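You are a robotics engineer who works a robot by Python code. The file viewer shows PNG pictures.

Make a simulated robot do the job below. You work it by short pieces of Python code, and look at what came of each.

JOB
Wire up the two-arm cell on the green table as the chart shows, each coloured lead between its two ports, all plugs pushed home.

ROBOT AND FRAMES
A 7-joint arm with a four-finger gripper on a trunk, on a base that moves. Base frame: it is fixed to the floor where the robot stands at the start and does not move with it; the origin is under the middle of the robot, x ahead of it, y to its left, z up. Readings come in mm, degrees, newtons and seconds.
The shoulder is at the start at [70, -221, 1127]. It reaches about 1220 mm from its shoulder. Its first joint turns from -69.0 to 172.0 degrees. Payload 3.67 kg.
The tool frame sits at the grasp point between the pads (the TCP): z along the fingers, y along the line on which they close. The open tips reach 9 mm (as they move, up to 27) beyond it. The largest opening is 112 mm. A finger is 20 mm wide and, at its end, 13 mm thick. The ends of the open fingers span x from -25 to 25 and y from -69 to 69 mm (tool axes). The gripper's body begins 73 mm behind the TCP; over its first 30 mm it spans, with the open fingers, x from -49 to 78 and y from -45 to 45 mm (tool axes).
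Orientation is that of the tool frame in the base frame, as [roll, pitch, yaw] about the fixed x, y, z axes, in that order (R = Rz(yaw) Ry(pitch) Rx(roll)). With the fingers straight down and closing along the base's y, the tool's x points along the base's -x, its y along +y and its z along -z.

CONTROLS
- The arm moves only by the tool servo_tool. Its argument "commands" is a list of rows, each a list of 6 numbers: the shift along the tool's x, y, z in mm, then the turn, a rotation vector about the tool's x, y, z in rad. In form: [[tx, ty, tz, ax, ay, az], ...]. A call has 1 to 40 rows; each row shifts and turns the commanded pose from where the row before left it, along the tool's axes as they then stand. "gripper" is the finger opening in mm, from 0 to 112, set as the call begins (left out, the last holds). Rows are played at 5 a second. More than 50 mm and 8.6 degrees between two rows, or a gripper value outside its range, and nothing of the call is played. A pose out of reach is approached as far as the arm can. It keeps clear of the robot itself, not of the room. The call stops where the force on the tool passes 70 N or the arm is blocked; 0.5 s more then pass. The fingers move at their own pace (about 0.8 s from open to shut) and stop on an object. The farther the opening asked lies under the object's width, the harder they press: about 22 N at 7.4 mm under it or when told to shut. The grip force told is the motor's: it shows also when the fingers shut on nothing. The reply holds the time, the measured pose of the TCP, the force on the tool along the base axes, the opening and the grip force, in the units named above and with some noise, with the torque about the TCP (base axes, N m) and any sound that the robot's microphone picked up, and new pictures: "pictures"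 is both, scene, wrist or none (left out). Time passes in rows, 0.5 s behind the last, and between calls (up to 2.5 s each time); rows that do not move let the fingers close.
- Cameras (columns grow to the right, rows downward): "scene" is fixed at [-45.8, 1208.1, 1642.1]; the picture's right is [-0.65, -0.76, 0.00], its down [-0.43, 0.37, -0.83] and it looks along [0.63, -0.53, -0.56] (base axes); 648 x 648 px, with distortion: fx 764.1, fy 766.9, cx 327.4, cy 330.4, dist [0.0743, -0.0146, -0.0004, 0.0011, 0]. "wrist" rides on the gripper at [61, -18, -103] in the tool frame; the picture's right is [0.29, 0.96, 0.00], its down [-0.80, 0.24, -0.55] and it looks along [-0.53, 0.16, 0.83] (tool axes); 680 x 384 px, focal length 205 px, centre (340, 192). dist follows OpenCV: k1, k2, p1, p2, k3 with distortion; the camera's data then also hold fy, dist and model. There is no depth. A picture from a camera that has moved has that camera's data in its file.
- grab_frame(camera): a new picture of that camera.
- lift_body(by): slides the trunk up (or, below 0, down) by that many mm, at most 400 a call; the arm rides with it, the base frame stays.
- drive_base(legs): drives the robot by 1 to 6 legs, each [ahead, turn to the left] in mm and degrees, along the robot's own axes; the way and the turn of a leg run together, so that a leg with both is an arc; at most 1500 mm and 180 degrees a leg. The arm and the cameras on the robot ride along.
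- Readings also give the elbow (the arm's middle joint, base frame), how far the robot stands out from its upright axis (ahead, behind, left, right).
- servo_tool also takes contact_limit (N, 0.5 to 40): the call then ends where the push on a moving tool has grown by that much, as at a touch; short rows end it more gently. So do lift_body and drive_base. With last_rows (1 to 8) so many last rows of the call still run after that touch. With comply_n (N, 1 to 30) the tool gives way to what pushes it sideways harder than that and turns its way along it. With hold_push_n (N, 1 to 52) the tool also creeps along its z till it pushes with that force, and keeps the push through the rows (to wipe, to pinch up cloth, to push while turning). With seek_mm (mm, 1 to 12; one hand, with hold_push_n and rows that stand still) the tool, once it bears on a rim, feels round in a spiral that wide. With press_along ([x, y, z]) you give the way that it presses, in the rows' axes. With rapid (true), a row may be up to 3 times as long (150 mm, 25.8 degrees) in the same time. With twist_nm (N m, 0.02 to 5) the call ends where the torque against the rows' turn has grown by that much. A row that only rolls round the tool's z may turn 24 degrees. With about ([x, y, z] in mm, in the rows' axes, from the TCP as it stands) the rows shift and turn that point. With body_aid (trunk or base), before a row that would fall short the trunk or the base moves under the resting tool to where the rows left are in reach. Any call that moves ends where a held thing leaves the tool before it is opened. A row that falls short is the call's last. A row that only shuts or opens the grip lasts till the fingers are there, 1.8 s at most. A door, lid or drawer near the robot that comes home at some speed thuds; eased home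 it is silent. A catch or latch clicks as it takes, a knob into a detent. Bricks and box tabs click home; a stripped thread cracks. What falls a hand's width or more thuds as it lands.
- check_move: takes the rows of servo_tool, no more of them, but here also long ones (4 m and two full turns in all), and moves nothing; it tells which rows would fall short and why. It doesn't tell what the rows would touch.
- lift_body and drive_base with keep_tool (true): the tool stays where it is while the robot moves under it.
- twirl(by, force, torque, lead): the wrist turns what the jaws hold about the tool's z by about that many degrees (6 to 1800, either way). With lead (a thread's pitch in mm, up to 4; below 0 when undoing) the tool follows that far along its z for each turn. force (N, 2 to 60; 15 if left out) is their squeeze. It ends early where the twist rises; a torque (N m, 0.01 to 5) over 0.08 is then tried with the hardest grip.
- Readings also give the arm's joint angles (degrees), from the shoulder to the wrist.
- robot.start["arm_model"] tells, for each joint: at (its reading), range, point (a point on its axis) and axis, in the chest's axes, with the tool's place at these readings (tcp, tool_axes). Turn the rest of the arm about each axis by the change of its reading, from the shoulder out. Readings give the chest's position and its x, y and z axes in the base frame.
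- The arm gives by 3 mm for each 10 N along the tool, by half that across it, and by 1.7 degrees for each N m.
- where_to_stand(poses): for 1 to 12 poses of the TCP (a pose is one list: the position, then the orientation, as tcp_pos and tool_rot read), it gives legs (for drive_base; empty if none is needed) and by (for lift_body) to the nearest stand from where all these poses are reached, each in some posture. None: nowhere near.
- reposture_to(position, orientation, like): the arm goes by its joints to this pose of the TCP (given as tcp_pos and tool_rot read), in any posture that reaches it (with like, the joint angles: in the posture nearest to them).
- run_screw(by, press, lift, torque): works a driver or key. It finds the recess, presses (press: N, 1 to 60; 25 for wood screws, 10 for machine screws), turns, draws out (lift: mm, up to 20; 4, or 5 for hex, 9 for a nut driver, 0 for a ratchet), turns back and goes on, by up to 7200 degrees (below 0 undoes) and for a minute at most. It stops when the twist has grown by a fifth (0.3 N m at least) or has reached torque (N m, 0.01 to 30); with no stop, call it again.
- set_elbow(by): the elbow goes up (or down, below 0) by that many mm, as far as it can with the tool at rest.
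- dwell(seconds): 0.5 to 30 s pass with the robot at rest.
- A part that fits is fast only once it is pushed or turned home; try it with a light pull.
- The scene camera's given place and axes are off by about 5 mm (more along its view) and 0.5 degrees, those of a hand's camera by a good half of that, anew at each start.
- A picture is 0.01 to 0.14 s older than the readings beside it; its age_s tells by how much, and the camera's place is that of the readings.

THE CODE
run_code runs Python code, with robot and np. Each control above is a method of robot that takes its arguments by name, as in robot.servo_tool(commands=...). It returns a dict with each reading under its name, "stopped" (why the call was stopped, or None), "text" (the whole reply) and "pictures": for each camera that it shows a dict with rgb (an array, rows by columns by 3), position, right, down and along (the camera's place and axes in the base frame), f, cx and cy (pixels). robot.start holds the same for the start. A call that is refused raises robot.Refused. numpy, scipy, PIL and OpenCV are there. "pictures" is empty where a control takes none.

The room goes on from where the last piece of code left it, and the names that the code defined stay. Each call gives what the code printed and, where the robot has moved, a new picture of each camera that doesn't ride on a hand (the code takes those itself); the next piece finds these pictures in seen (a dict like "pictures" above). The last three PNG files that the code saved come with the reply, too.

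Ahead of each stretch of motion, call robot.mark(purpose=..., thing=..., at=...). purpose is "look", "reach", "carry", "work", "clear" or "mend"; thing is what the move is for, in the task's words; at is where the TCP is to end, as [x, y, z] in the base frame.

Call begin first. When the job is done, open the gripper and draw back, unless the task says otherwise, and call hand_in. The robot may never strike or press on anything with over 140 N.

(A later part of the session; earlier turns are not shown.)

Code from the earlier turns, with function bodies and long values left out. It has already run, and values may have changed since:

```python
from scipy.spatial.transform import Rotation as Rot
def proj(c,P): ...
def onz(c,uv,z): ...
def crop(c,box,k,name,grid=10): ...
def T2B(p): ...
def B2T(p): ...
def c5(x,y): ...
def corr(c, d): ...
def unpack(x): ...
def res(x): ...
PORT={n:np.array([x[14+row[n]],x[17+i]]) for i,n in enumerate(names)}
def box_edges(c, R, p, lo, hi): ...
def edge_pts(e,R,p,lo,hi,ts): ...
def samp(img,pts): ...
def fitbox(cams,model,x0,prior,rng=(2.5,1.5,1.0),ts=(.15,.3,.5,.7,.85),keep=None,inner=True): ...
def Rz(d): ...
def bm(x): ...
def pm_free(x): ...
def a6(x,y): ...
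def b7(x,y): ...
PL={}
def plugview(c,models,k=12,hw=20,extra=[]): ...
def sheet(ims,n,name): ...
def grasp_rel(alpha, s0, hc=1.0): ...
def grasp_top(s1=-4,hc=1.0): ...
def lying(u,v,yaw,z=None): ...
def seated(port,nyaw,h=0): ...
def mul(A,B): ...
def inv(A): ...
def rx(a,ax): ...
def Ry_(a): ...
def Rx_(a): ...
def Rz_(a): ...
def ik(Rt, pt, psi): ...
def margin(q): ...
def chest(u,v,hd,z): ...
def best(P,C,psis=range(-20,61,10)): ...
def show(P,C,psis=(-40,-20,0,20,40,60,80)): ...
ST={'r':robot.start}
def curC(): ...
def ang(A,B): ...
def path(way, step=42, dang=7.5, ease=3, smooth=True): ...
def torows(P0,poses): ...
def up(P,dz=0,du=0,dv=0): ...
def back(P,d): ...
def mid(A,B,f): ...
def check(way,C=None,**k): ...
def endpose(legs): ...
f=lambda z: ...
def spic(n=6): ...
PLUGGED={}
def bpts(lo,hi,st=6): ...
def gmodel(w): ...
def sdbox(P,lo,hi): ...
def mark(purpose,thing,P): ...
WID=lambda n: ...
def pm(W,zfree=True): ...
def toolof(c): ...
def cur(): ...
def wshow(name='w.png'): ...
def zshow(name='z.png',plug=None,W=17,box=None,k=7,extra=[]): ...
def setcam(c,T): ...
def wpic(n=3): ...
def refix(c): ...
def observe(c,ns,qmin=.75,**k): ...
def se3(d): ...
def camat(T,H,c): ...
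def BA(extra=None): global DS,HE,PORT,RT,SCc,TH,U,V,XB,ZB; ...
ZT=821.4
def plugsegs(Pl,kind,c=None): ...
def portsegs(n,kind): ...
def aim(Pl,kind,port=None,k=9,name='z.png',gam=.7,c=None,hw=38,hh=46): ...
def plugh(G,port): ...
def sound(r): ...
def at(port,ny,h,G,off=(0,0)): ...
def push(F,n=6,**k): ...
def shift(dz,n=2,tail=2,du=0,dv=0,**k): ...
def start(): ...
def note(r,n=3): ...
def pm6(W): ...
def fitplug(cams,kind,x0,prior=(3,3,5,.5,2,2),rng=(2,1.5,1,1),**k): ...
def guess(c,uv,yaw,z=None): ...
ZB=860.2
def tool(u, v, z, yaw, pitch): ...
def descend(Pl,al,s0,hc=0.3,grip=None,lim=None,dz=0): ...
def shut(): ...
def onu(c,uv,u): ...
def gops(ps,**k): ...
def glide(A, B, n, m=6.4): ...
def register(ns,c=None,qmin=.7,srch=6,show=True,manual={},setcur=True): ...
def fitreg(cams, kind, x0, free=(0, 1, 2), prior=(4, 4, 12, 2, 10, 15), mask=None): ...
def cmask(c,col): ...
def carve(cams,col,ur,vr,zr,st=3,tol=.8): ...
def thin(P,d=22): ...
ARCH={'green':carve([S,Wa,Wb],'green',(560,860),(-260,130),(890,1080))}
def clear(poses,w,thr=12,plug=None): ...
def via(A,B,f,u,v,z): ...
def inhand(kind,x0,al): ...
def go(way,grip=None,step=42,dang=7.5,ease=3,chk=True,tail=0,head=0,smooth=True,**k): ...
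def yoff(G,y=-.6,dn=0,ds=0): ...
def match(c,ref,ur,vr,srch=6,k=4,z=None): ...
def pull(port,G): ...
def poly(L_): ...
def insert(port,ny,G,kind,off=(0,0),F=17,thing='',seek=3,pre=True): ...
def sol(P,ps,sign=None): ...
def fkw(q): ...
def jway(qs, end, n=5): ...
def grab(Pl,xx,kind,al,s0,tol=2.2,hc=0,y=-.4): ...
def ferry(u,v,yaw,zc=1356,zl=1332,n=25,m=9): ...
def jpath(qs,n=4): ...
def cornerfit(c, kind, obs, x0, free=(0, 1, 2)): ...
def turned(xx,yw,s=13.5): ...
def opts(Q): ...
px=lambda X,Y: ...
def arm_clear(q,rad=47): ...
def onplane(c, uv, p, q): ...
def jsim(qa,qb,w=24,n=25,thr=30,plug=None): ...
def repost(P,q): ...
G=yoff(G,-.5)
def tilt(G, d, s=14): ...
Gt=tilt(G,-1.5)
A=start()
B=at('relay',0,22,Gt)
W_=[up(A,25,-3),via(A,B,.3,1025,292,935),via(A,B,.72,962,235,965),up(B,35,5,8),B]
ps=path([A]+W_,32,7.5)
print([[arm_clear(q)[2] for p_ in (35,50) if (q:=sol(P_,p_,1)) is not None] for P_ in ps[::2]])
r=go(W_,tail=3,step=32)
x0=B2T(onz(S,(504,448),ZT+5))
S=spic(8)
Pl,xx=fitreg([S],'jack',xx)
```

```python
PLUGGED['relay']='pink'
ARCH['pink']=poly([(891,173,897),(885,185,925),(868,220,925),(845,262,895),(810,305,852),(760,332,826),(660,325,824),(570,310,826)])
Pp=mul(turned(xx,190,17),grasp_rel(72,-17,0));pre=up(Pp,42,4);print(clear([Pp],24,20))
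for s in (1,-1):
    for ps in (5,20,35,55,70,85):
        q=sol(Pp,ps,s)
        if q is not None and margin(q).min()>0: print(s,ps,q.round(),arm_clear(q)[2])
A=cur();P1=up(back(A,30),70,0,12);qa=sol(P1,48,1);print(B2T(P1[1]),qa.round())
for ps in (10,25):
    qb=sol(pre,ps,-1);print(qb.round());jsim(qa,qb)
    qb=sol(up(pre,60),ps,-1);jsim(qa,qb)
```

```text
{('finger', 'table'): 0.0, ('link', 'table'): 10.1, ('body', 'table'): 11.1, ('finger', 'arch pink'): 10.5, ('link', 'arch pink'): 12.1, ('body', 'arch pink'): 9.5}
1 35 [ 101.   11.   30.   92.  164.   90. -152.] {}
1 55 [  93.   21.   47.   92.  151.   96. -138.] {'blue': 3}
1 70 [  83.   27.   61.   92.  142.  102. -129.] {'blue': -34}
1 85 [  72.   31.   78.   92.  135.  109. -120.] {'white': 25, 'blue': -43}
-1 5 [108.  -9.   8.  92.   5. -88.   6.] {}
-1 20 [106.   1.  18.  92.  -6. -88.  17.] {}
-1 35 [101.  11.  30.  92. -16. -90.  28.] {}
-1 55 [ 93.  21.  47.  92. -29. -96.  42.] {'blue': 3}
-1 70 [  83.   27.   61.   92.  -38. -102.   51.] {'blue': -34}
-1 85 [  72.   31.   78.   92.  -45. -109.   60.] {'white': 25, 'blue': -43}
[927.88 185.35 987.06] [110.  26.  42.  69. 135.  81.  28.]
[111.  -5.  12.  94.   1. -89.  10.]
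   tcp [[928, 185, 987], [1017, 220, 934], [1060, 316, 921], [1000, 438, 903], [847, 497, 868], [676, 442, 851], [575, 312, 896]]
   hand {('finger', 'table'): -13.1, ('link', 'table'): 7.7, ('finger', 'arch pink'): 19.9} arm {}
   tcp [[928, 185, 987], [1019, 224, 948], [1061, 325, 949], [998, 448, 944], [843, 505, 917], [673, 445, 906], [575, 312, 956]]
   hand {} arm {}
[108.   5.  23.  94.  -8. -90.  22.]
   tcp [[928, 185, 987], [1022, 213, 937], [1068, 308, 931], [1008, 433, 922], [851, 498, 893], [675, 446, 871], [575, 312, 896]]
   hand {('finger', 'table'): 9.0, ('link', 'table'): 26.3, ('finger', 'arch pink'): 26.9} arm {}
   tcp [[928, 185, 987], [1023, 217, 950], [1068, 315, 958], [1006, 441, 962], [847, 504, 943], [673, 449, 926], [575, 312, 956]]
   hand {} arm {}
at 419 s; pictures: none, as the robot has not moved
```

```python
Pp=mul(turned(xx,193,17),grasp_rel(72,-17,0));pre=up(Pp,42,4);print(clear([Pp],24,20))
for ps in (30,36,42,48,55): q=sol(Pp,ps,1);print(ps,q.round(),arm_clear(q)[2],sol(pre,ps,1).round())
Q1=tool(622,335,985,188,38);qe=sol(Q1,52,1);qb=sol(pre,42,1);print(qe.round())
J=jpath([qa,qe],7);print(np.array([B2T(w[1]) for w in J]).round(0).tolist())
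J=[up(w,max(0,zz-B2T(w[1])[2])) for w,zz in zip(J,(1005,1010,1010,1005,1000,995,985))]
W_=[up(back(A,15),14,0,1),P1]+J
ps=path([A]+W_,44,8);print(len(ps),clear(path([A]+W_,15,4)[4:],24,thr=40));print(robot.check_move(commands=torows(A,ps))['text'])
print([[arm_clear(q)[2] for p_ in (50,70,85) if (q:=sol(P_,p_,1)) is not None] for P_ in ps[::3]+ps[-1:]])
for p_ in (52,65,80): jsim(sol(Q1,p_,1),qb)
```

```text
{('finger', 'table'): 0.0, ('link', 'table'): 10.1, ('body', 'table'): 11.1, ('finger', 'arch pink'): 9.7, ('link', 'arch pink'): 10.5, ('body', 'arch pink'): 9.7}
30 [ 103.    6.   26.   91.  166.   90. -156.] {} [ 107.    7.   27.   94.  167.   91. -155.]
36 [ 101.   10.   31.   91.  162.   91. -152.] {} [ 105.   11.   31.   94.  163.   93. -151.]
42 [  99.   14.   36.   91.  158.   93. -148.] {} [ 102.   14.   36.   94.  159.   94. -147.]
48 [  96.   17.   41.   91.  154.   94. -144.] {} [ 100.   18.   41.   94.  156.   96. -143.]
55 [  93.   20.   47.   91.  150.   97. -139.] {'blue': 10} [  96.   21.   47.   94.  152.   98. -138.]
[ 110.   23.   47.   99.  150.   87. -135.]
[[889.0, 218.0, 979.0], [847.0, 246.0, 974.0], [804.0, 272.0, 971.0], [759.0, 293.0, 971.0], [714.0, 311.0, 973.0], [668.0, 325.0, 978.0], [622.0, 335.0, 985.0]]
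28 {('finger', 'plug relay'): 27.3, ('finger', 'arch pink'): 10.2}
every row is in reach
[[{}, {}, {}], [{}, {}, {}], [{}, {}, {}], [{}, {}, {}], [{}, {}, {}], [{}, {}, {}], [{}, {}, {}], [{}, {}, {}], [{}, {}, {}], [{}, {}, {}], [{}, {}, {}]]
   tcp [[622, 335, 985], [614, 331, 968], [607, 327, 953], [599, 324, 937], [591, 320, 923], [583, 316, 909], [575, 313, 896]]
   hand {} arm {}
   tcp [[622, 335, 985], [612, 334, 967], [602, 332, 951], [593, 328, 935], [586, 324, 921], [580, 319, 908], [575, 313, 896]]
   hand {} arm {}
   tcp [[622, 335, 985], [606, 341, 966], [593, 343, 949], [583, 341, 933], [576, 335, 918], [573, 325, 906], [575, 313, 896]]
   hand {} arm {}
at 419 s; pictures: scene
```

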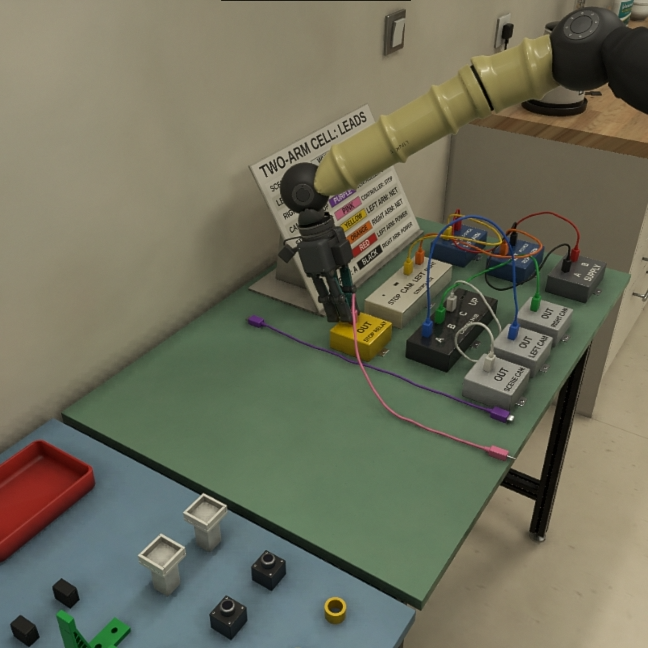

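```python
qb=sol(pre,44,1)
mark('reach','second plug of the pink lead',Pp)
r=go(W_,grip=23,head=2,step=44,dang=8)
if r:
    S=spic(4);Pl,xx=fitreg([S],'jack',xx)
    Pp=mul(turned(xx,xx[2]+5,17),grasp_rel(72,-17,0));pre=up(Pp,42,4);qb=sol(pre,45,1)
    jsim(np.array(r['joint angles']),qb)
    r=repost(pre,qb)
    Pl,xx=fitreg([ST['W']],'jack',xx);aim(Pl,'jack',k=7);wshow()
```

```text
t 426.8 tcpT [622.55 335.32 988.8 ] F [-0.35  0.21  0.4 ] M [0.01 0.01 0.  ] open 23.1 gf 0.0 q [  87   33   80   99  132  103 -115] stop None []
   rows 30 err [0.49 0.44 3.64] [-0.21  0.    0.14] chest [-53.0, 345.5, 1248.5]
   fit [535.53 309.28 185.19 821.4    0.     0.  ] 0.37
   tcp [[622, 336, 988], [606, 344, 970], [592, 346, 952], [581, 344, 936], [574, 338, 921], [572, 328, 907], [574, 314, 895]]
   hand {} arm {}
t 428.8 tcpT [573.76 312.99 895.2 ] F [ 0.08 -0.44  0.1 ] M [-0.01  0.03  0.01] open 23.1 gf 0.0 q [  87   28   61   94  145  102 -128] stop None []
   err [-0.09 -0.95 -0.23] (array([ 630.,  -37., 1208.]), array([781., 351., 965.]), {'blue': -15})
   fit [534.97 308.39 185.43 821.4    0.     0.  ] 0.44
at 430 s; pictures: scene, z.png, w.png
```

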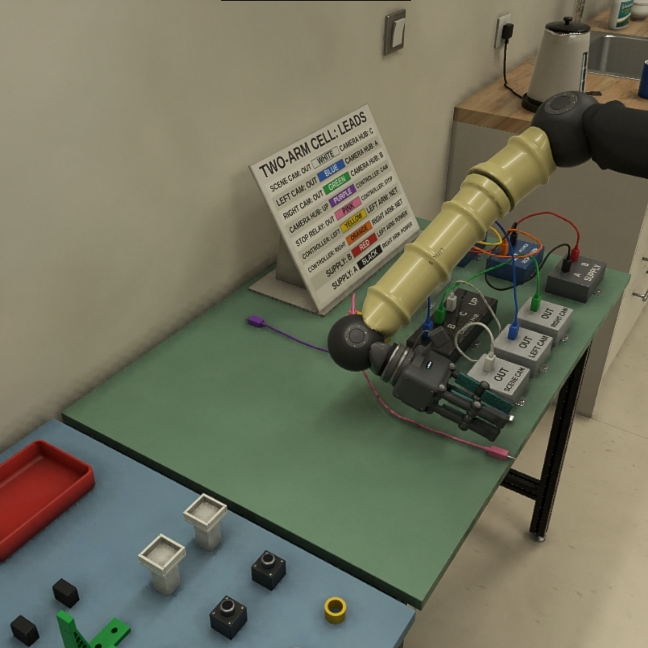

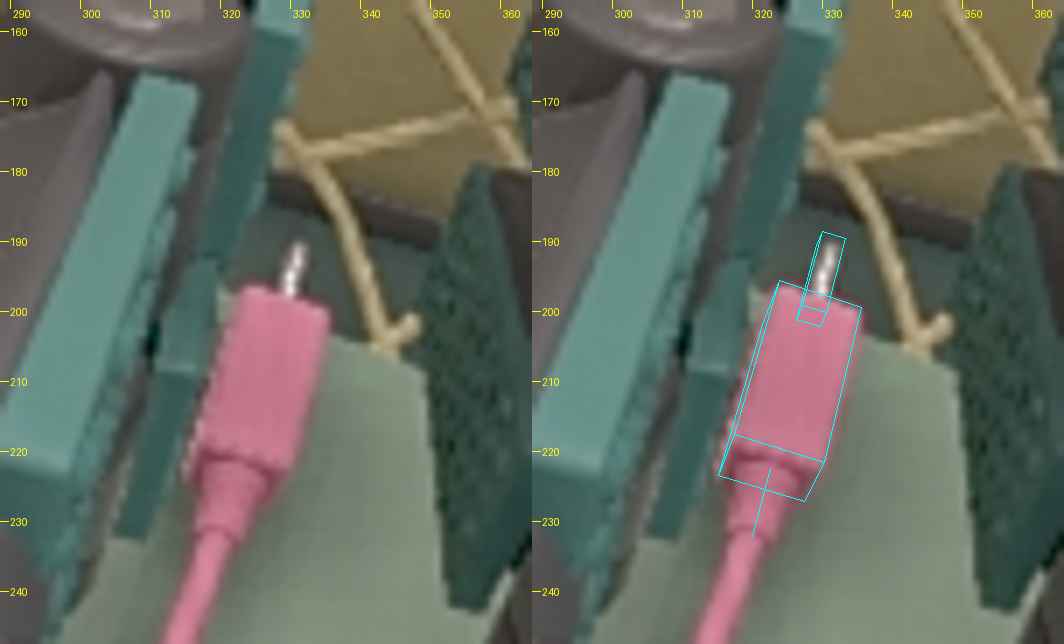

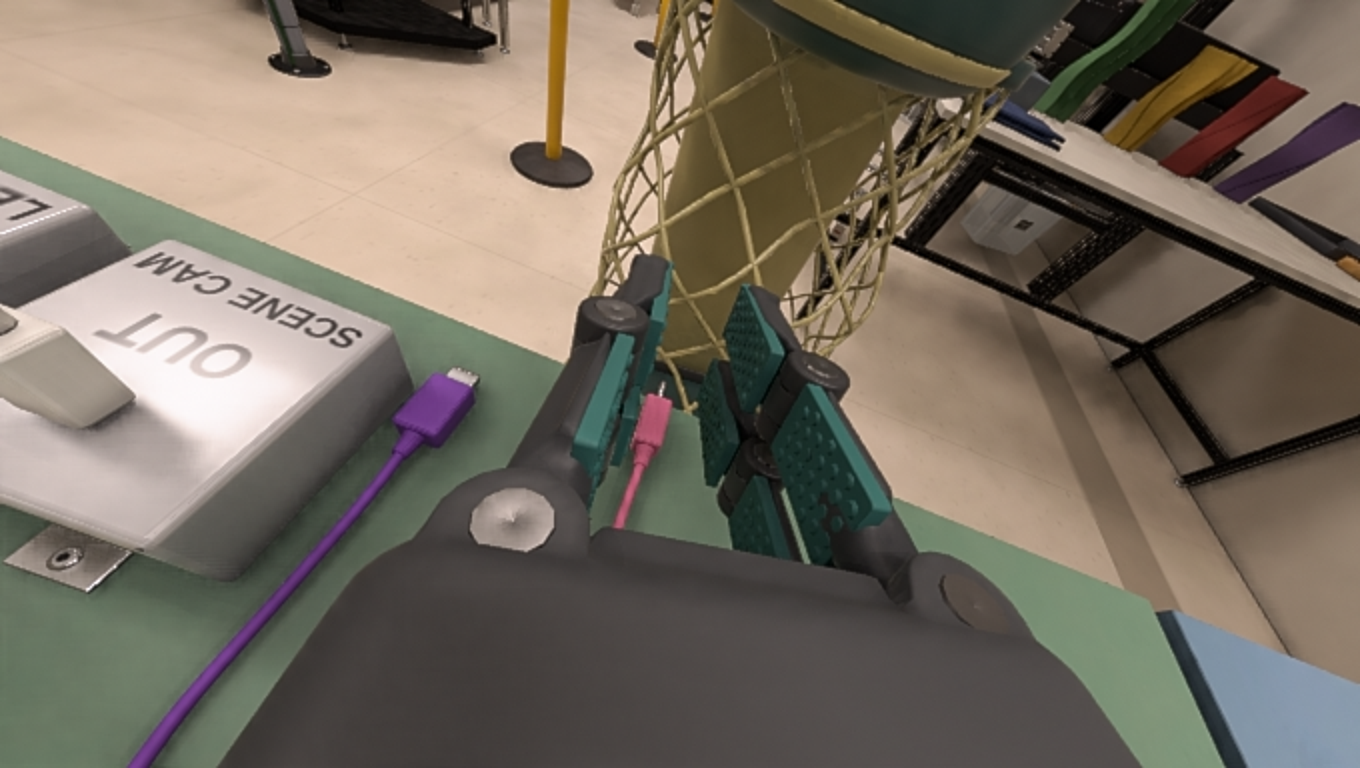

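```python
r=note(robot.set_elbow(by=85));print(r['text'][-300:]);print(arm_clear(np.array(r['joint angles'])))
Pl,xx=fitreg([ST['W']],'jack',xx)
```

```text
t 430.6 tcpT [573.9  312.74 895.  ] F [ 0.1  -0.03  0.3 ] M [-0.    0.06  0.01] open 23.1 gf 0.1 q [  93   24   52   94  150   98 -134] stop None []
.3, -133.9]
elbow: [617.9, 177.9, 1256.5]
trunk travel left (down, up): [-699.0, 141.0]
robot x, y, heading: [-49.3, 345.4, 22.2]
stands out: [793.0, 280.0, 300.0, 504.0]
chest position: [-52.6, 345.9, 1254.9]
chest axes: [[0.9268, 0.3756, -0.0005], [-0.3756, 0.9268, 0.0006], [0.0007, -0.0003, 1.0]]
(array([ 641.,   -6., 1255.]), array([781., 351., 965.]), {'blue': 9})
   fit [535.4  308.29 185.81 821.4    0.     0.  ] 0.46
at 431 s; pictures: scene
```

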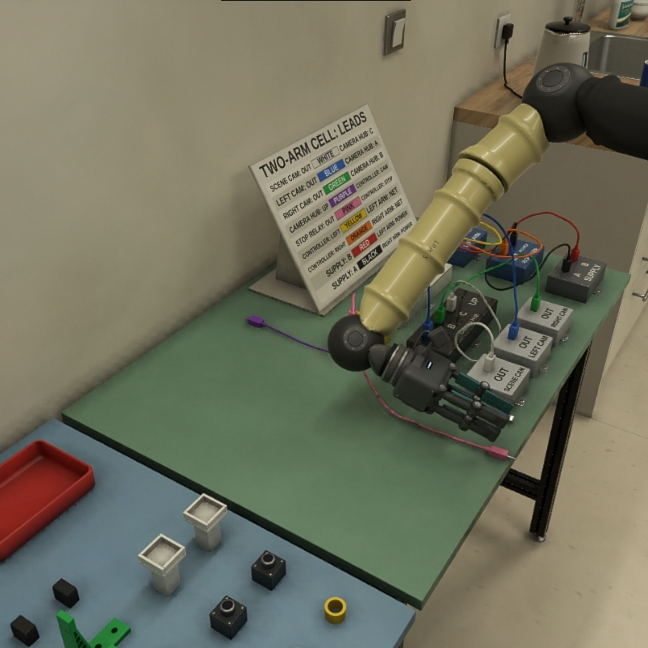

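```python
G=grab(turned(xx,xx[2]+7,17),xx,'jack',72,-17,y=-0.3,tol=1.6)
print(arm_clear(np.array(ST['r']['joint angles'])))
```

```text
t 432.3 tcpT [569.36 315.03 854.7 ] F [-0.08  0.44 -0.3 ] M [-0.   -0.04  0.  ] open 23.1 gf 0.1 q [  89   22   51   91  147   98 -136] stop None ['mean force: [0.28, -0.04, -0.29]']
   rows 8 err [-0.18  1.1   1.27] [-0.02  0.    0.3 ] chest [-53.0, 346.1, 1254.9]
   fit [534.42 309.35 186.47 821.4    0.     0.  ] 0.51
   corner in plug frame [-17.81   0.37  -4.23] yaw off 6.2
t 433.3 tcpT [569.03 315.65 854.5 ] F [ 0.31  0.33 -0.2 ] M [ 0.02 -0.03 -0.01] open 13.2 gf 21.4 q [  89   22   51   91  147   98 -136] stop None ['mean force: [-0.09, 0.04, 0.34]']
(array([ 645.,   12., 1227.]), array([775., 363., 923.]), {'blue': 1})
at 433 s; pictures: scene, z0.png, z.png
```

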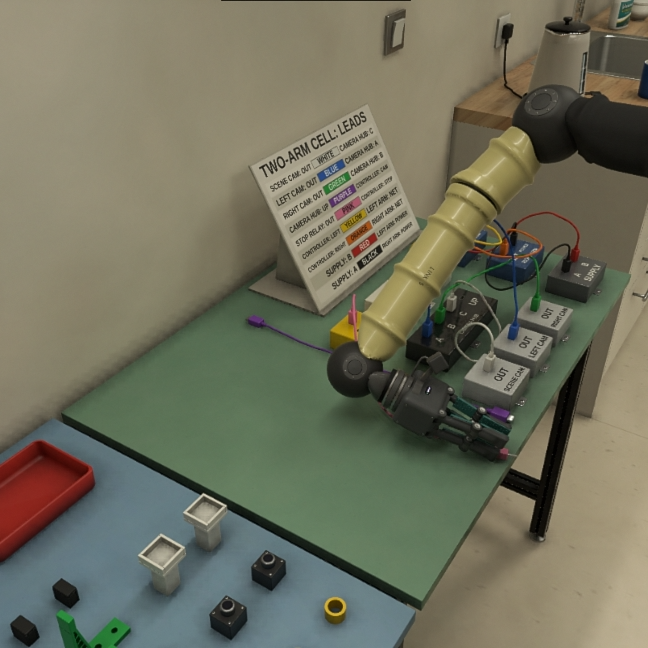

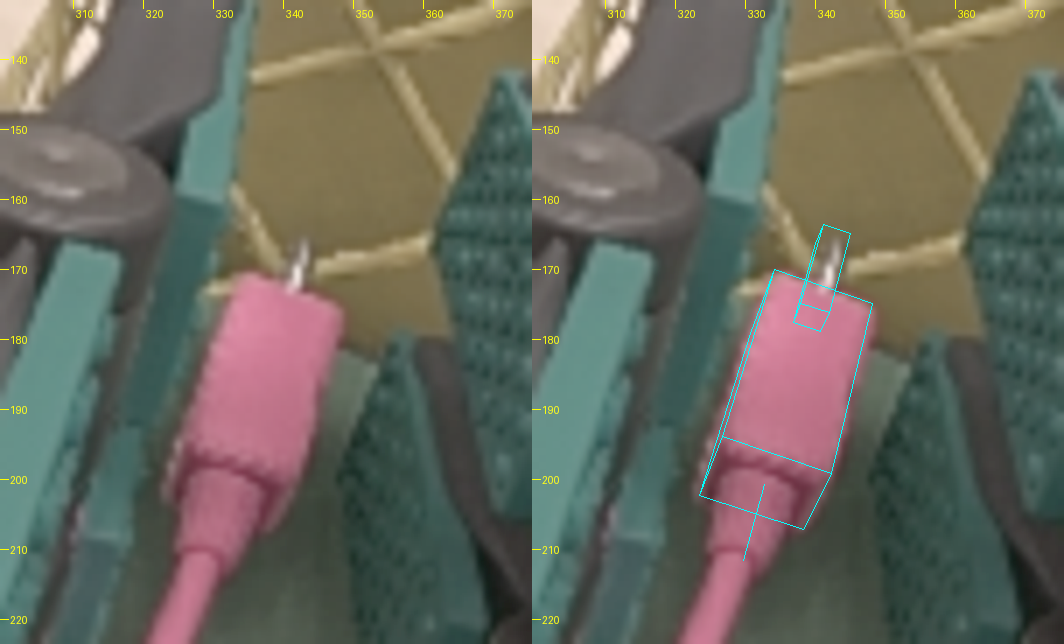

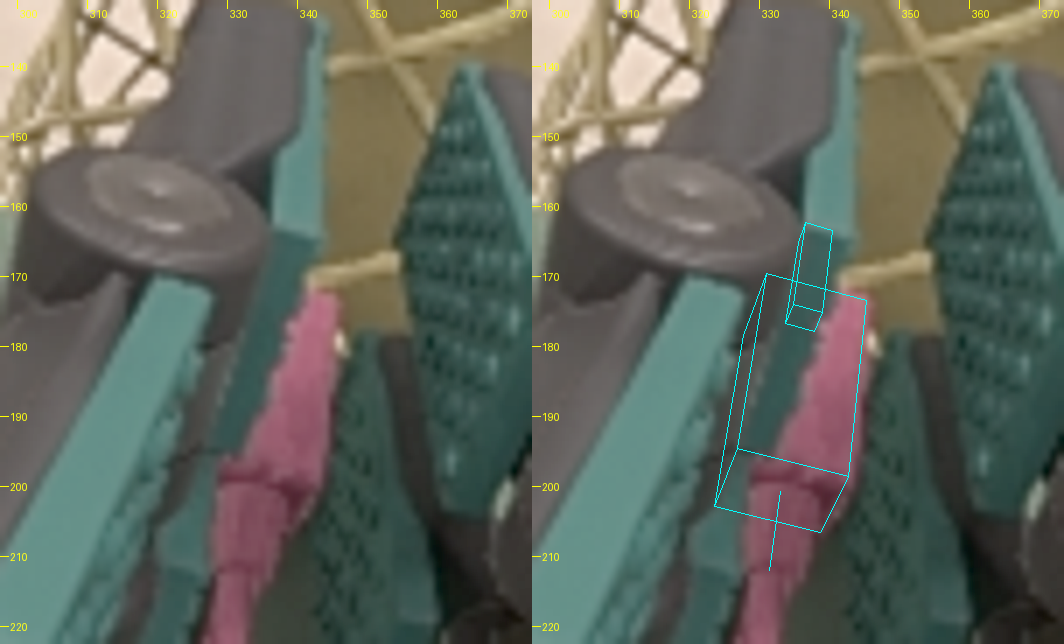

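```python
G=yoff(G,-.1,0,.6)
A=start();B=at('stop',180,23,G);print(B2T(B[1]))
W_=[up(A,28,6,2),via(A,B,.2,650,330,990),via(A,B,.55,790,260,1160),via(A,B,.9,875,120,1225),via(A,B,1,875,58,1090),up(B,45,3,0),B]
ps=path([A]+W_,40,7.5);print(len(ps),clear(path([A]+W_,15,4)[3:],14,thr=30,plug=G))
print([[arm_clear(q)[2] for p_ in (60,85) if (q:=sol(P_,p_,1)) is not None] for P_ in ps[::3]+ps[-1:]])
mark('carry','pink lead plug to CONTROLLER STOP',at('stop',180,1,G))
r=go(W_,tail=3,step=40)
if r:
    wshow();S=spic(8);crop(S,(280,180,540,380),4,'s.png');aim(mul(cur(),inv(G)),'jack','stop',c=S,name='z1.png',k=14,hw=18,hh=22)
```

```text
[863.52  59.05 919.28]
25 {('finger', 'ctl'): 26.0}
[[{'blue': 4}, {'blue': -43}], [{}, {'blue': 2}], [{}, {}], [{}, {}], [{}, {}], [{}, {}], [{}, {}], [{}, {}], [{}, {}], [{}, {}]]
t 439.0 tcpT [863.49  59.64 918.4 ] F [-0.67  0.2   0.1 ] M [-0.    0.03 -0.03] open 13.2 gf 21.1 q [ 114   53   44  105   80   51 -121] stop None ['mean force: [-0.32, -0.3, -0.15]']
   rows 28 err [-0.04  0.58 -0.88] [0.08 0.1  0.24] chest [-52.1, 346.3, 1245.0]
at 439 s; pictures: scene, w.png, s.png, z1.png
```

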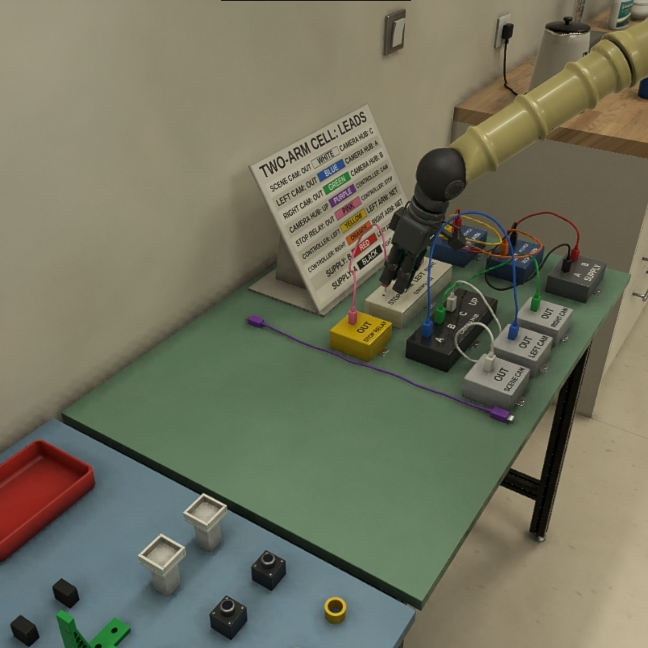

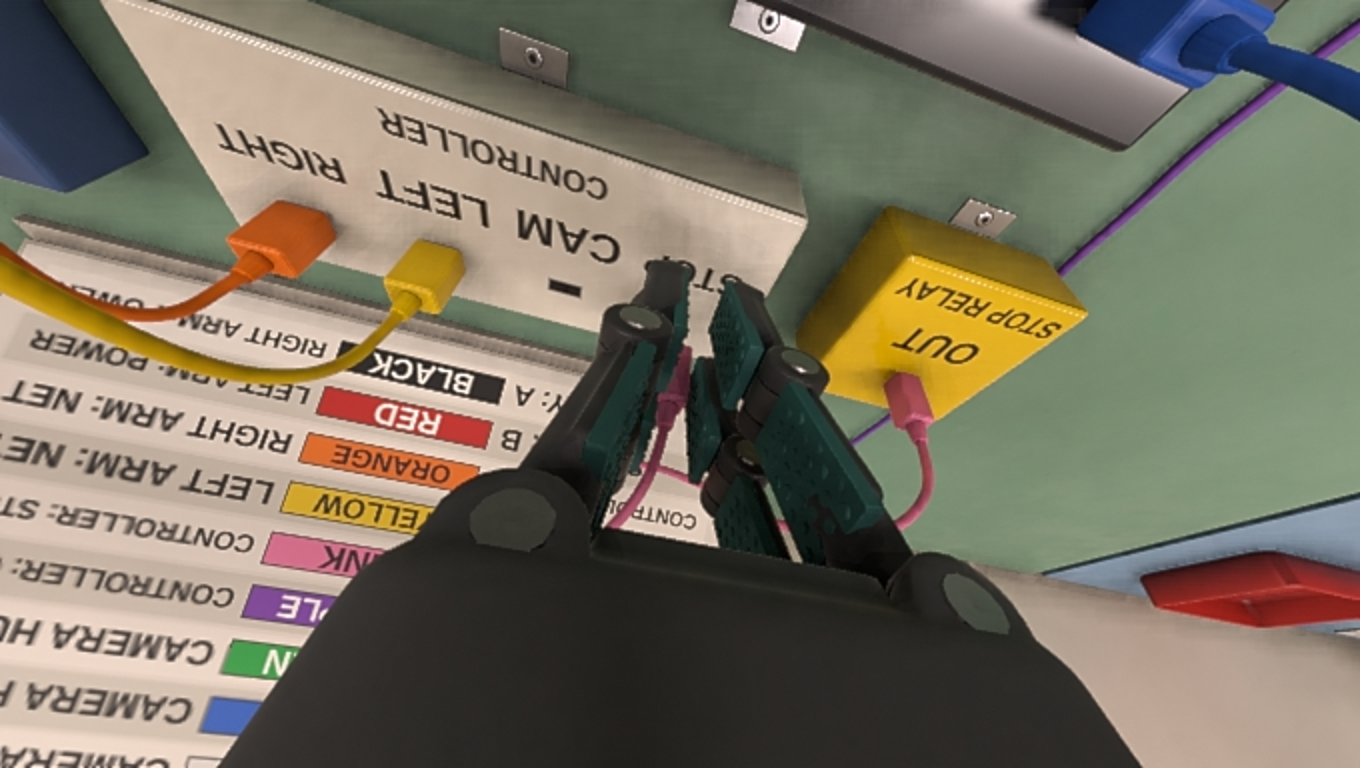

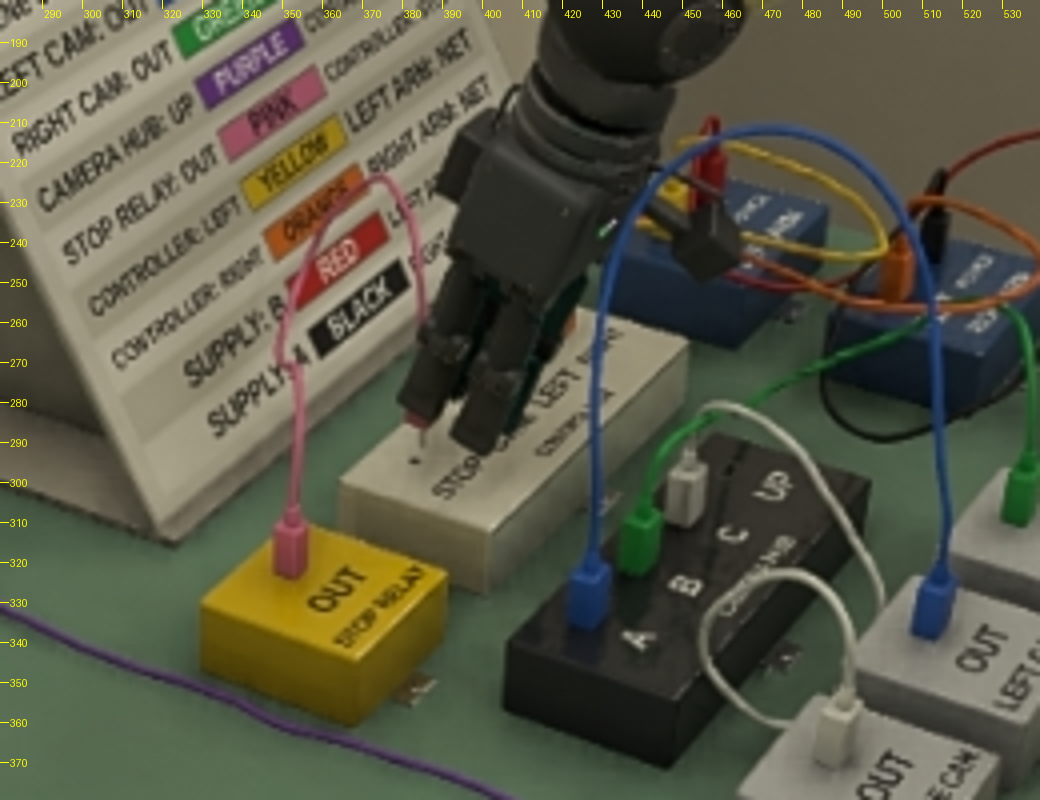

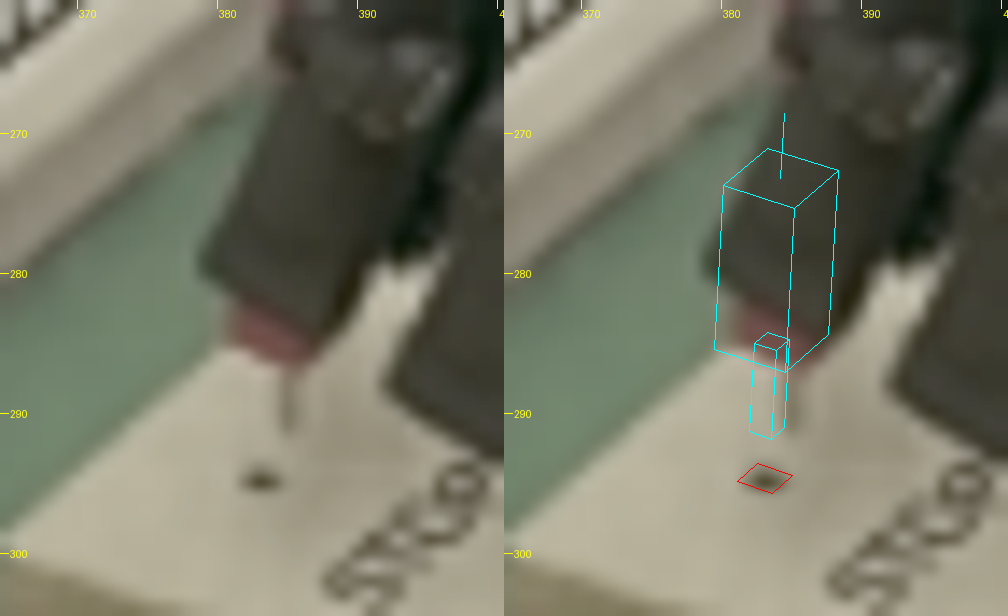

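```python
c=register(['cam'],srch=4);plugh(G,'stop')
aim(mul(cur(),inv(G)),'jack','stop',c=S,name='z1.png',k=14,hw=18,hh=22);aim(mul(cur(),inv(G)),'jack','stop',k=7)
p0=T2B([*PORT['stop'],ZB+8]);print([proj(S,p0+T2B(d))-proj(S,p0) for d in np.eye(3)])
```

```text
cam [1.78 0.06] 0.98 
   correction [-1.62 -0.09 -0.12  0.    0.01 -0.01] res [ 0. -0.]
   plug face rel. port [-1.73  0.36 21.95]
[array([-0.45, -0.15]), array([-0.26,  0.23]), array([ 0.02, -0.45])]
at 439 s; pictures: reg.png, z1.png, z.png
```

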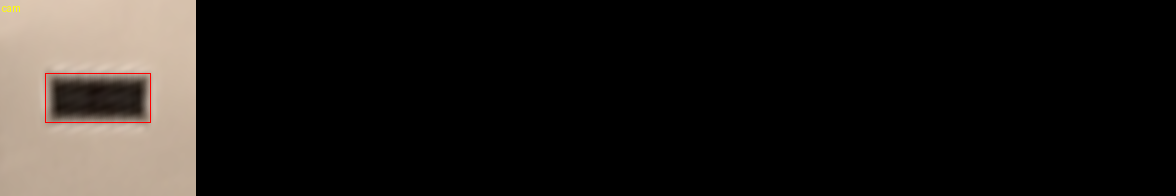

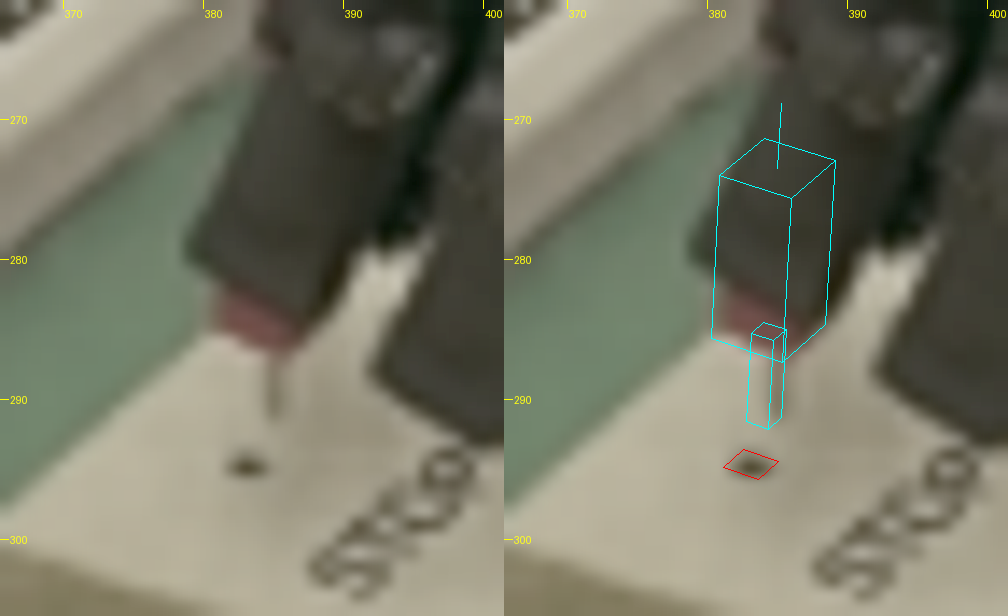

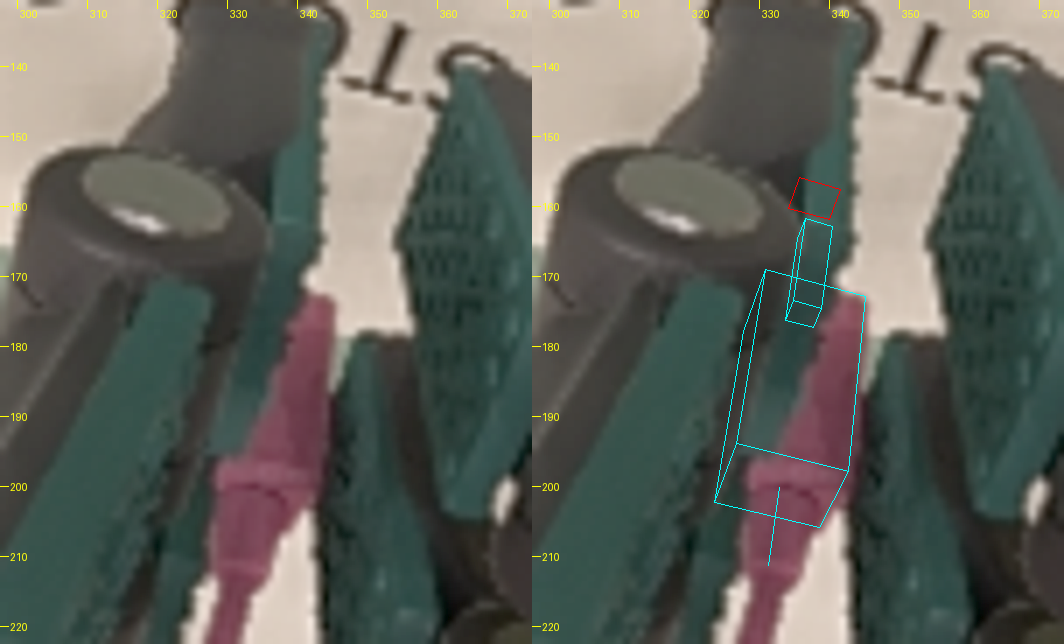

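```python
ok=insert('stop',180,G,'jack',off=(.9,.4),thing='pink lead plug into CONTROLLER STOP')
S=spic(8);aim(mul(cur(),inv(G)),'jack','stop',c=S,name='z1.png',k=14,hw=18,hh=22);wshow();crop(S,(280,180,540,380),4,'s.png')
```

```text
t 440.0 tcpT [865.37  58.24 912.9 ] F [-0.75  0.64 -0.3 ] M [-0.02 -0.02  0.  ] open 13.2 gf 21.9 q [ 113   53   44  104   81   50 -122] stop None []
   rows 2 err [ 0.94 -1.21 -0.88] [-0.14  0.1  -0.14] chest [-52.3, 346.1, 1245.0]
t 443.7 tcpT [864.5   57.77 895.  ] F [-3.05 -0.45  3.  ] M [ 0.02  0.04 -0.02] open 13.2 gf 22.2 q [ 112   53   43  105   76   48 -118] stop stopped in row 3: it sank and bears again, or is held from two sides; the commanded pose is now the measured one ['mean force: [-0.72, -0.2, 6.15]', 'the tool went since the first touch: [-0.9, -0.5, -13.1]', 'heard: snap', 'stopped in row 3: it sank and bears again, or is held from two sides; the commanded pose is now the measured one']
   plug face rel. port [ 2.34 -1.08 -0.18]
t 444.5 tcpT [864.76  57.59 895.2 ] F [-4.99  2.53 -3.4 ] M [0.15 0.21 0.07] open 13.2 gf 21.3 q [ 112   53   43  104   77   48 -118] stop None ['mean force: [-4.92, 1.4, -2.95]']
   plug face rel. port [ 2.35 -1.11 -0.19]
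HOME
at 445 s; pictures: scene, z1.png, w.png, s.png
```

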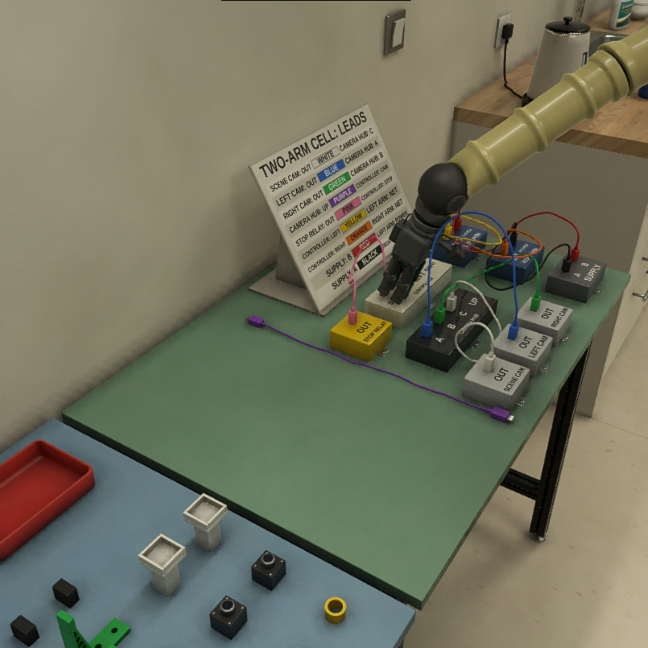

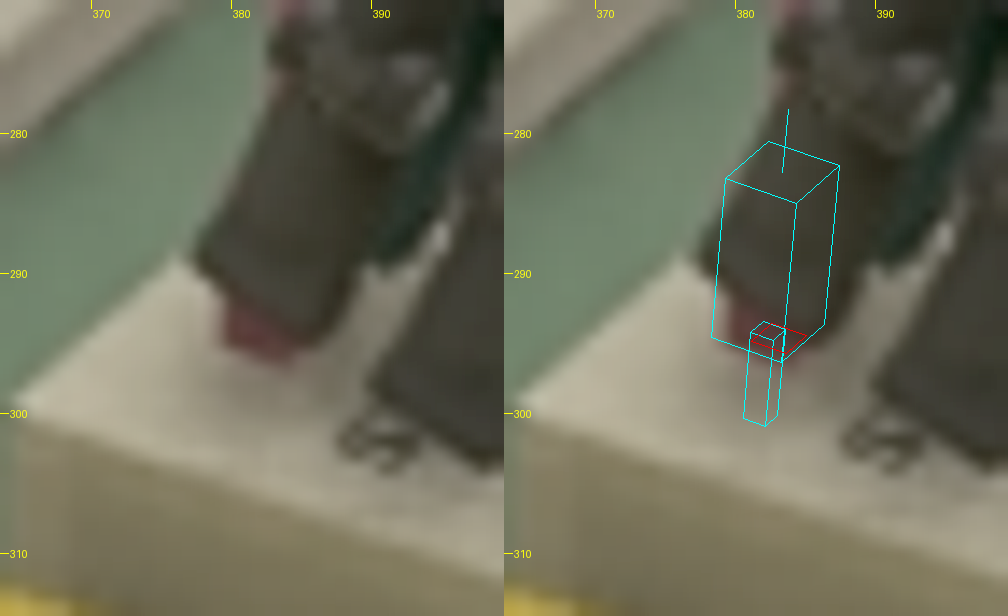

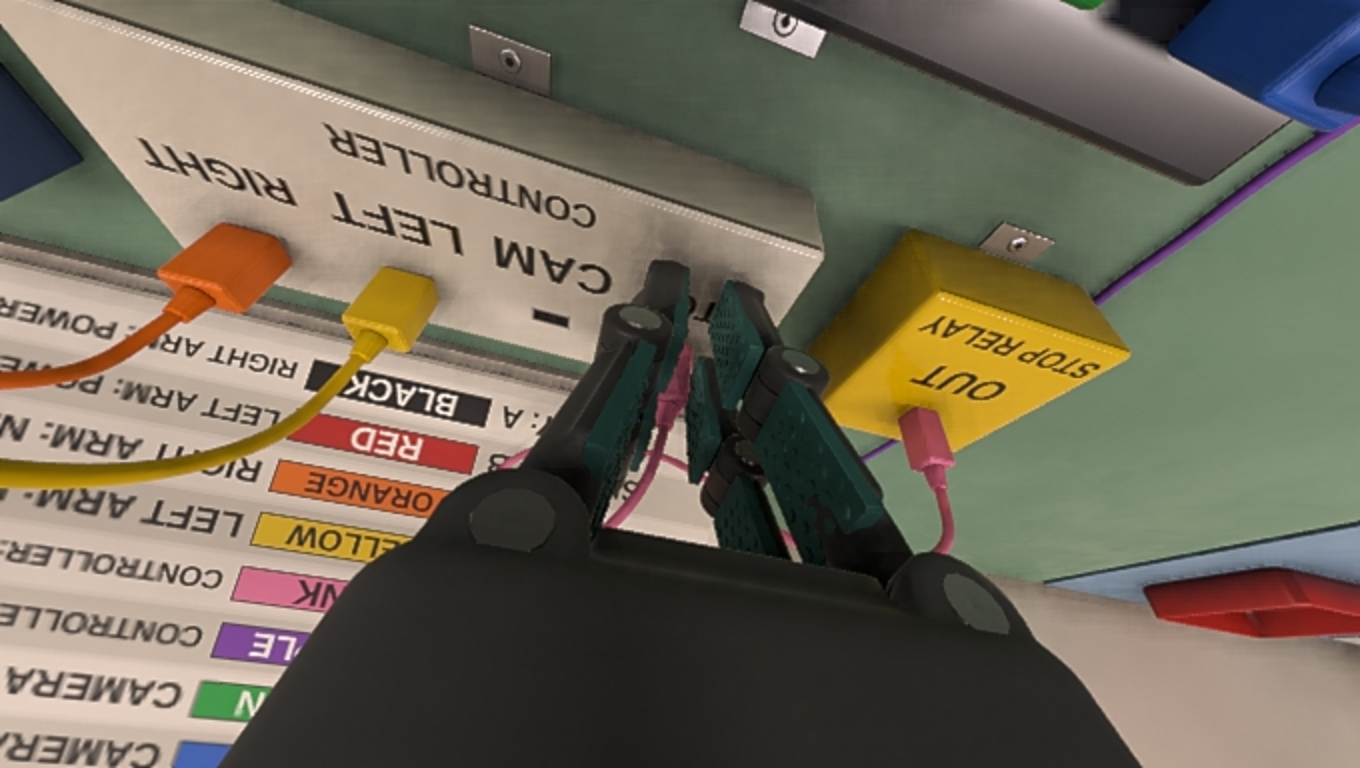

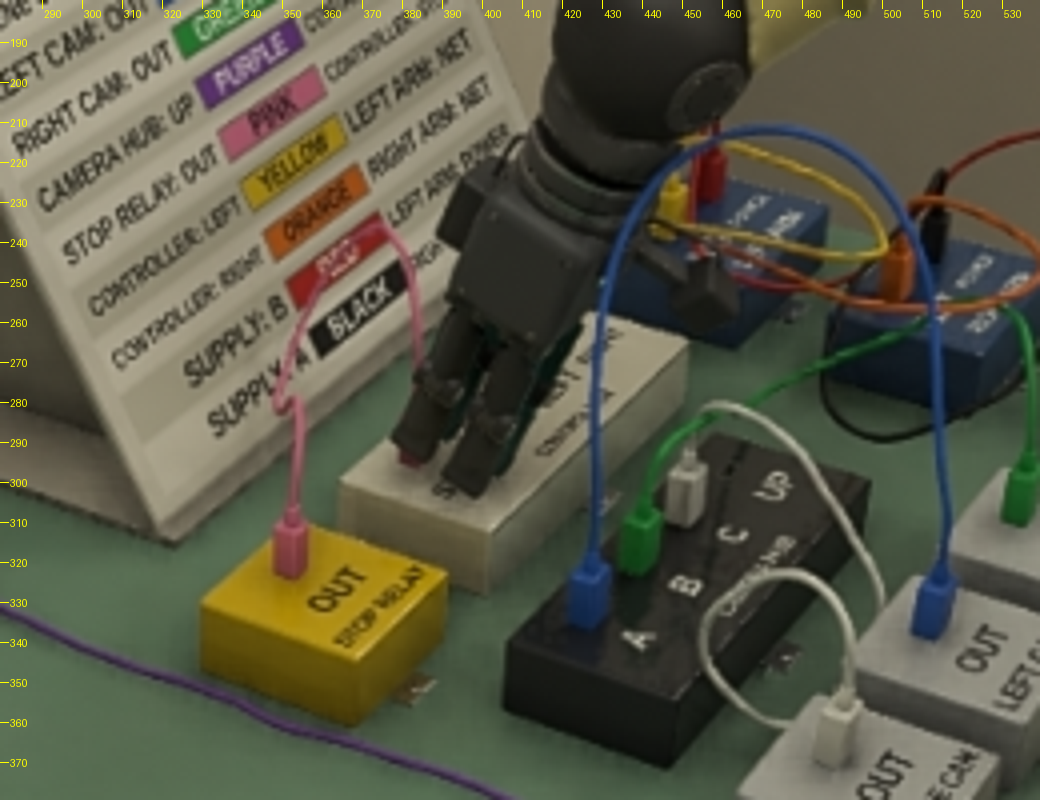

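```python
PLUGGED['stop']='pink'
A_=carve([S,ST['W']],'pink',(880,1080),(-80,200),(865,1050),st=2.5,tol=.8);t=thin(A_,18);print(t[np.argsort(t[:,1])].round().astype(int).tolist())
xx=np.r_[PL['purple_f'][:3]+[2.5,0,0],ZT]
ARCH['pink']=poly([(891,173,897),(891,170,935),(910,150,945),(950,100,925),(990,40,920),(985,0,935),(940,20,950),(900,52,935),(891,59,897)])
for al in (70,68,66):
  for yw in (-8,-12,-15):
    P=mul(turned(xx,yw,14),grasp_rel(al,-14,0));print(al,yw,clear([P],28,thr=30))
P=mul(turned(xx,-13,14),grasp_rel(68,-14,0))
for ps in (0,10,20,30,40,50): q=sol(P,ps,1);print(ps,q.round(),arm_clear(q))
```

```text
[[1068, -80, 941], [1054, -77, 945], [1041, -76, 954], [992, -9, 884], [919, 11, 906], [898, 50, 928], [964, 63, 890], [961, 67, 886], [952, 70, 877], [944, 82, 886], [925, 122, 916], [892, 169, 917], [900, 170, 882], [891, 174, 886]]
70 -8 {('finger', 'table'): 0.0, ('link', 'table'): 11.3, ('body', 'table'): 15.0, ('body', 'relay'): 4.2, ('body', 'plug relay'): 28.1, ('wrist', 'relay'): 23.1}
70 -12 {('finger', 'table'): 0.0, ('link', 'table'): 11.3, ('body', 'table'): 15.0, ('body', 'relay'): 11.3}
70 -15 {('finger', 'table'): 0.0, ('link', 'table'): 11.3, ('body', 'table'): 15.0, ('body', 'relay'): 12.9}
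68 -8 {('finger', 'table'): 0.0, ('link', 'table'): 12.4, ('body', 'table'): 18.8, ('body', 'relay'): 4.5, ('body', 'plug relay'): 28.8, ('wrist', 'relay'): 28.2}
68 -12 {('finger', 'table'): 0.0, ('link', 'table'): 12.4, ('body', 'table'): 18.8, ('body', 'relay'): 15.0}
68 -15 {('finger', 'table'): 0.0, ('link', 'table'): 12.4, ('body', 'table'): 18.8, ('body', 'relay'): 17.4}
66 -8 {('finger', 'table'): 0.0, ('link', 'table'): 13.6, ('body', 'table'): 22.7, ('body', 'relay'): 5.9, ('body', 'plug relay'): 29.7}
66 -12 {('finger', 'table'): 0.0, ('link', 'table'): 13.6, ('body', 'table'): 22.7, ('body', 'relay'): 15.3}
66 -15 {('finger', 'table'): 0.0, ('link', 'table'): 13.6, ('body', 'table'): 22.7, ('body', 'relay'): 22.3}
0 [107.  -6.   2.  83.  32.  47. 167.] (array([ 636.,  232., 1362.]), array([858., 277., 938.]), {})
10 [107.   1.   9.  83.  30.  50. 159.] (array([ 645.,  180., 1358.]), array([858., 277., 938.]), {})
20 [105.   7.  17.  83.  27.  54. 151.] (array([ 650.,  129., 1345.]), array([858., 277., 938.]), {})
30 [103.  13.  25.  83.  24.  57. 144.] (array([ 651.,   80., 1325.]), array([858., 277., 938.]), {'blue': 24})
40 [100.  19.  34.  83.  21.  59. 136.] (array([ 648.,   35., 1296.]), array([858., 277., 938.]), {'blue': 0})
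50 [ 95.  24.  43.  83.  17.  62. 129.] (array([ 641.,   -5., 1262.]), array([858., 277., 938.]), {'blue': -25})
at 445 s; pictures: none, as the robot has not moved
```

```python
ARCH['pink']=poly([(891,173,897),(892,169,925),(905,148,932),(925,122,916),(944,82,886),(970,55,885),(985,10,886),(950,-2,893),(919,11,906),(898,50,928),(891,59,897)])
Pp=mul(turned(xx,-13,17.5),grasp_rel(71,-17.5,0));pre=back(up(Pp,42),6);print(clear([Pp],28,30))
A=cur();P1=up(back(A,25),85,12,0);qa=sol(P1,58,1);Q1=tool(1020,248,1000,-13,32);qe=sol(Q1,55,1);qb=sol(pre,22,1);print(B2T(P1[1]),qa.round(),qe.round())
J=jpath([qa,qe],7);print(np.array([B2T(w[1]) for w in J]).round(0).tolist())
pos=[(880,68,1030),(905,88,1045),(925,120,1052),(945,160,1050),(970,200,1040),(997,232,1022)]
W_=[up(back(A,15),14,0,0),P1]+[(w[0],T2B(p_)) for w,p_ in zip(J,pos)]+[Q1]
ps=path([A]+W_,44,8.2);print(len(ps),clear(path([A]+W_,15,4)[4:],26,thr=45));print(robot.check_move(commands=torows(A,ps))['text'])
print([[arm_clear(q)[2] for p_ in (50,70,85) if (q:=sol(P_,p_,1)) is not None] for P_ in ps[::3]+ps[-1:]])
for p_ in (55,70,85): jsim(sol(Q1,p_,1),qb,28,thr=40)
```

```text
{('finger', 'table'): 0.0, ('link', 'table'): 10.7, ('body', 'table'): 13.0, ('body', 'relay'): 7.1}
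[ 868.29   57.42 1003.72] [ 127.   51.   36.  106.   89.   49. -124.] [109.  29.  48.  95.  37.  61. 113.]
[[894.0, 68.0, 1001.0], [919.0, 84.0, 999.0], [944.0, 105.0, 998.0], [967.0, 133.0, 998.0], [988.0, 166.0, 999.0], [1006.0, 204.0, 999.0], [1020.0, 248.0, 1000.0]]
29 {('finger', 'plug stop'): 32.7, ('body', 'arch blue'): 39.8, ('cam', 'arch blue'): 27.7, ('finger', 'arch pink'): 11.8}
every row is in reach
[[{}, {}, {}], [{}, {}, {}], [{}, {}, {}], [{}, {}, {}], [{}, {}, {}], [{}, {}, {}], [{}, {}, {}], [{}, {}, {}], [{}, {}, {}], [{}, {}, {'blue': 19}], [{}, {}, {'blue': 16}]]
   tcp [[1020, 248, 1000], [1022, 249, 972], [1025, 248, 949], [1029, 245, 929], [1034, 241, 914], [1040, 237, 904], [1048, 233, 898]]
   hand {('body', 'relay'): 32.6} arm {}
   tcp [[1020, 248, 1000], [1017, 264, 964], [1016, 272, 933], [1018, 271, 910], [1024, 263, 896], [1034, 250, 891], [1048, 233, 898]]
   hand {('finger', 'table'): 36.5, ('body', 'relay'): 32.5} arm {}
   tcp [[1020, 248, 1000], [1011, 289, 957], [1004, 312, 919], [1002, 315, 890], [1009, 301, 874], [1024, 272, 876], [1048, 233, 898]]
   hand {('finger', 'table'): 17.1, ('link', 'table'): 31.2, ('body', 'relay'): 32.2} arm {'blue': 11}
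at 445 s; pictures: scene
```

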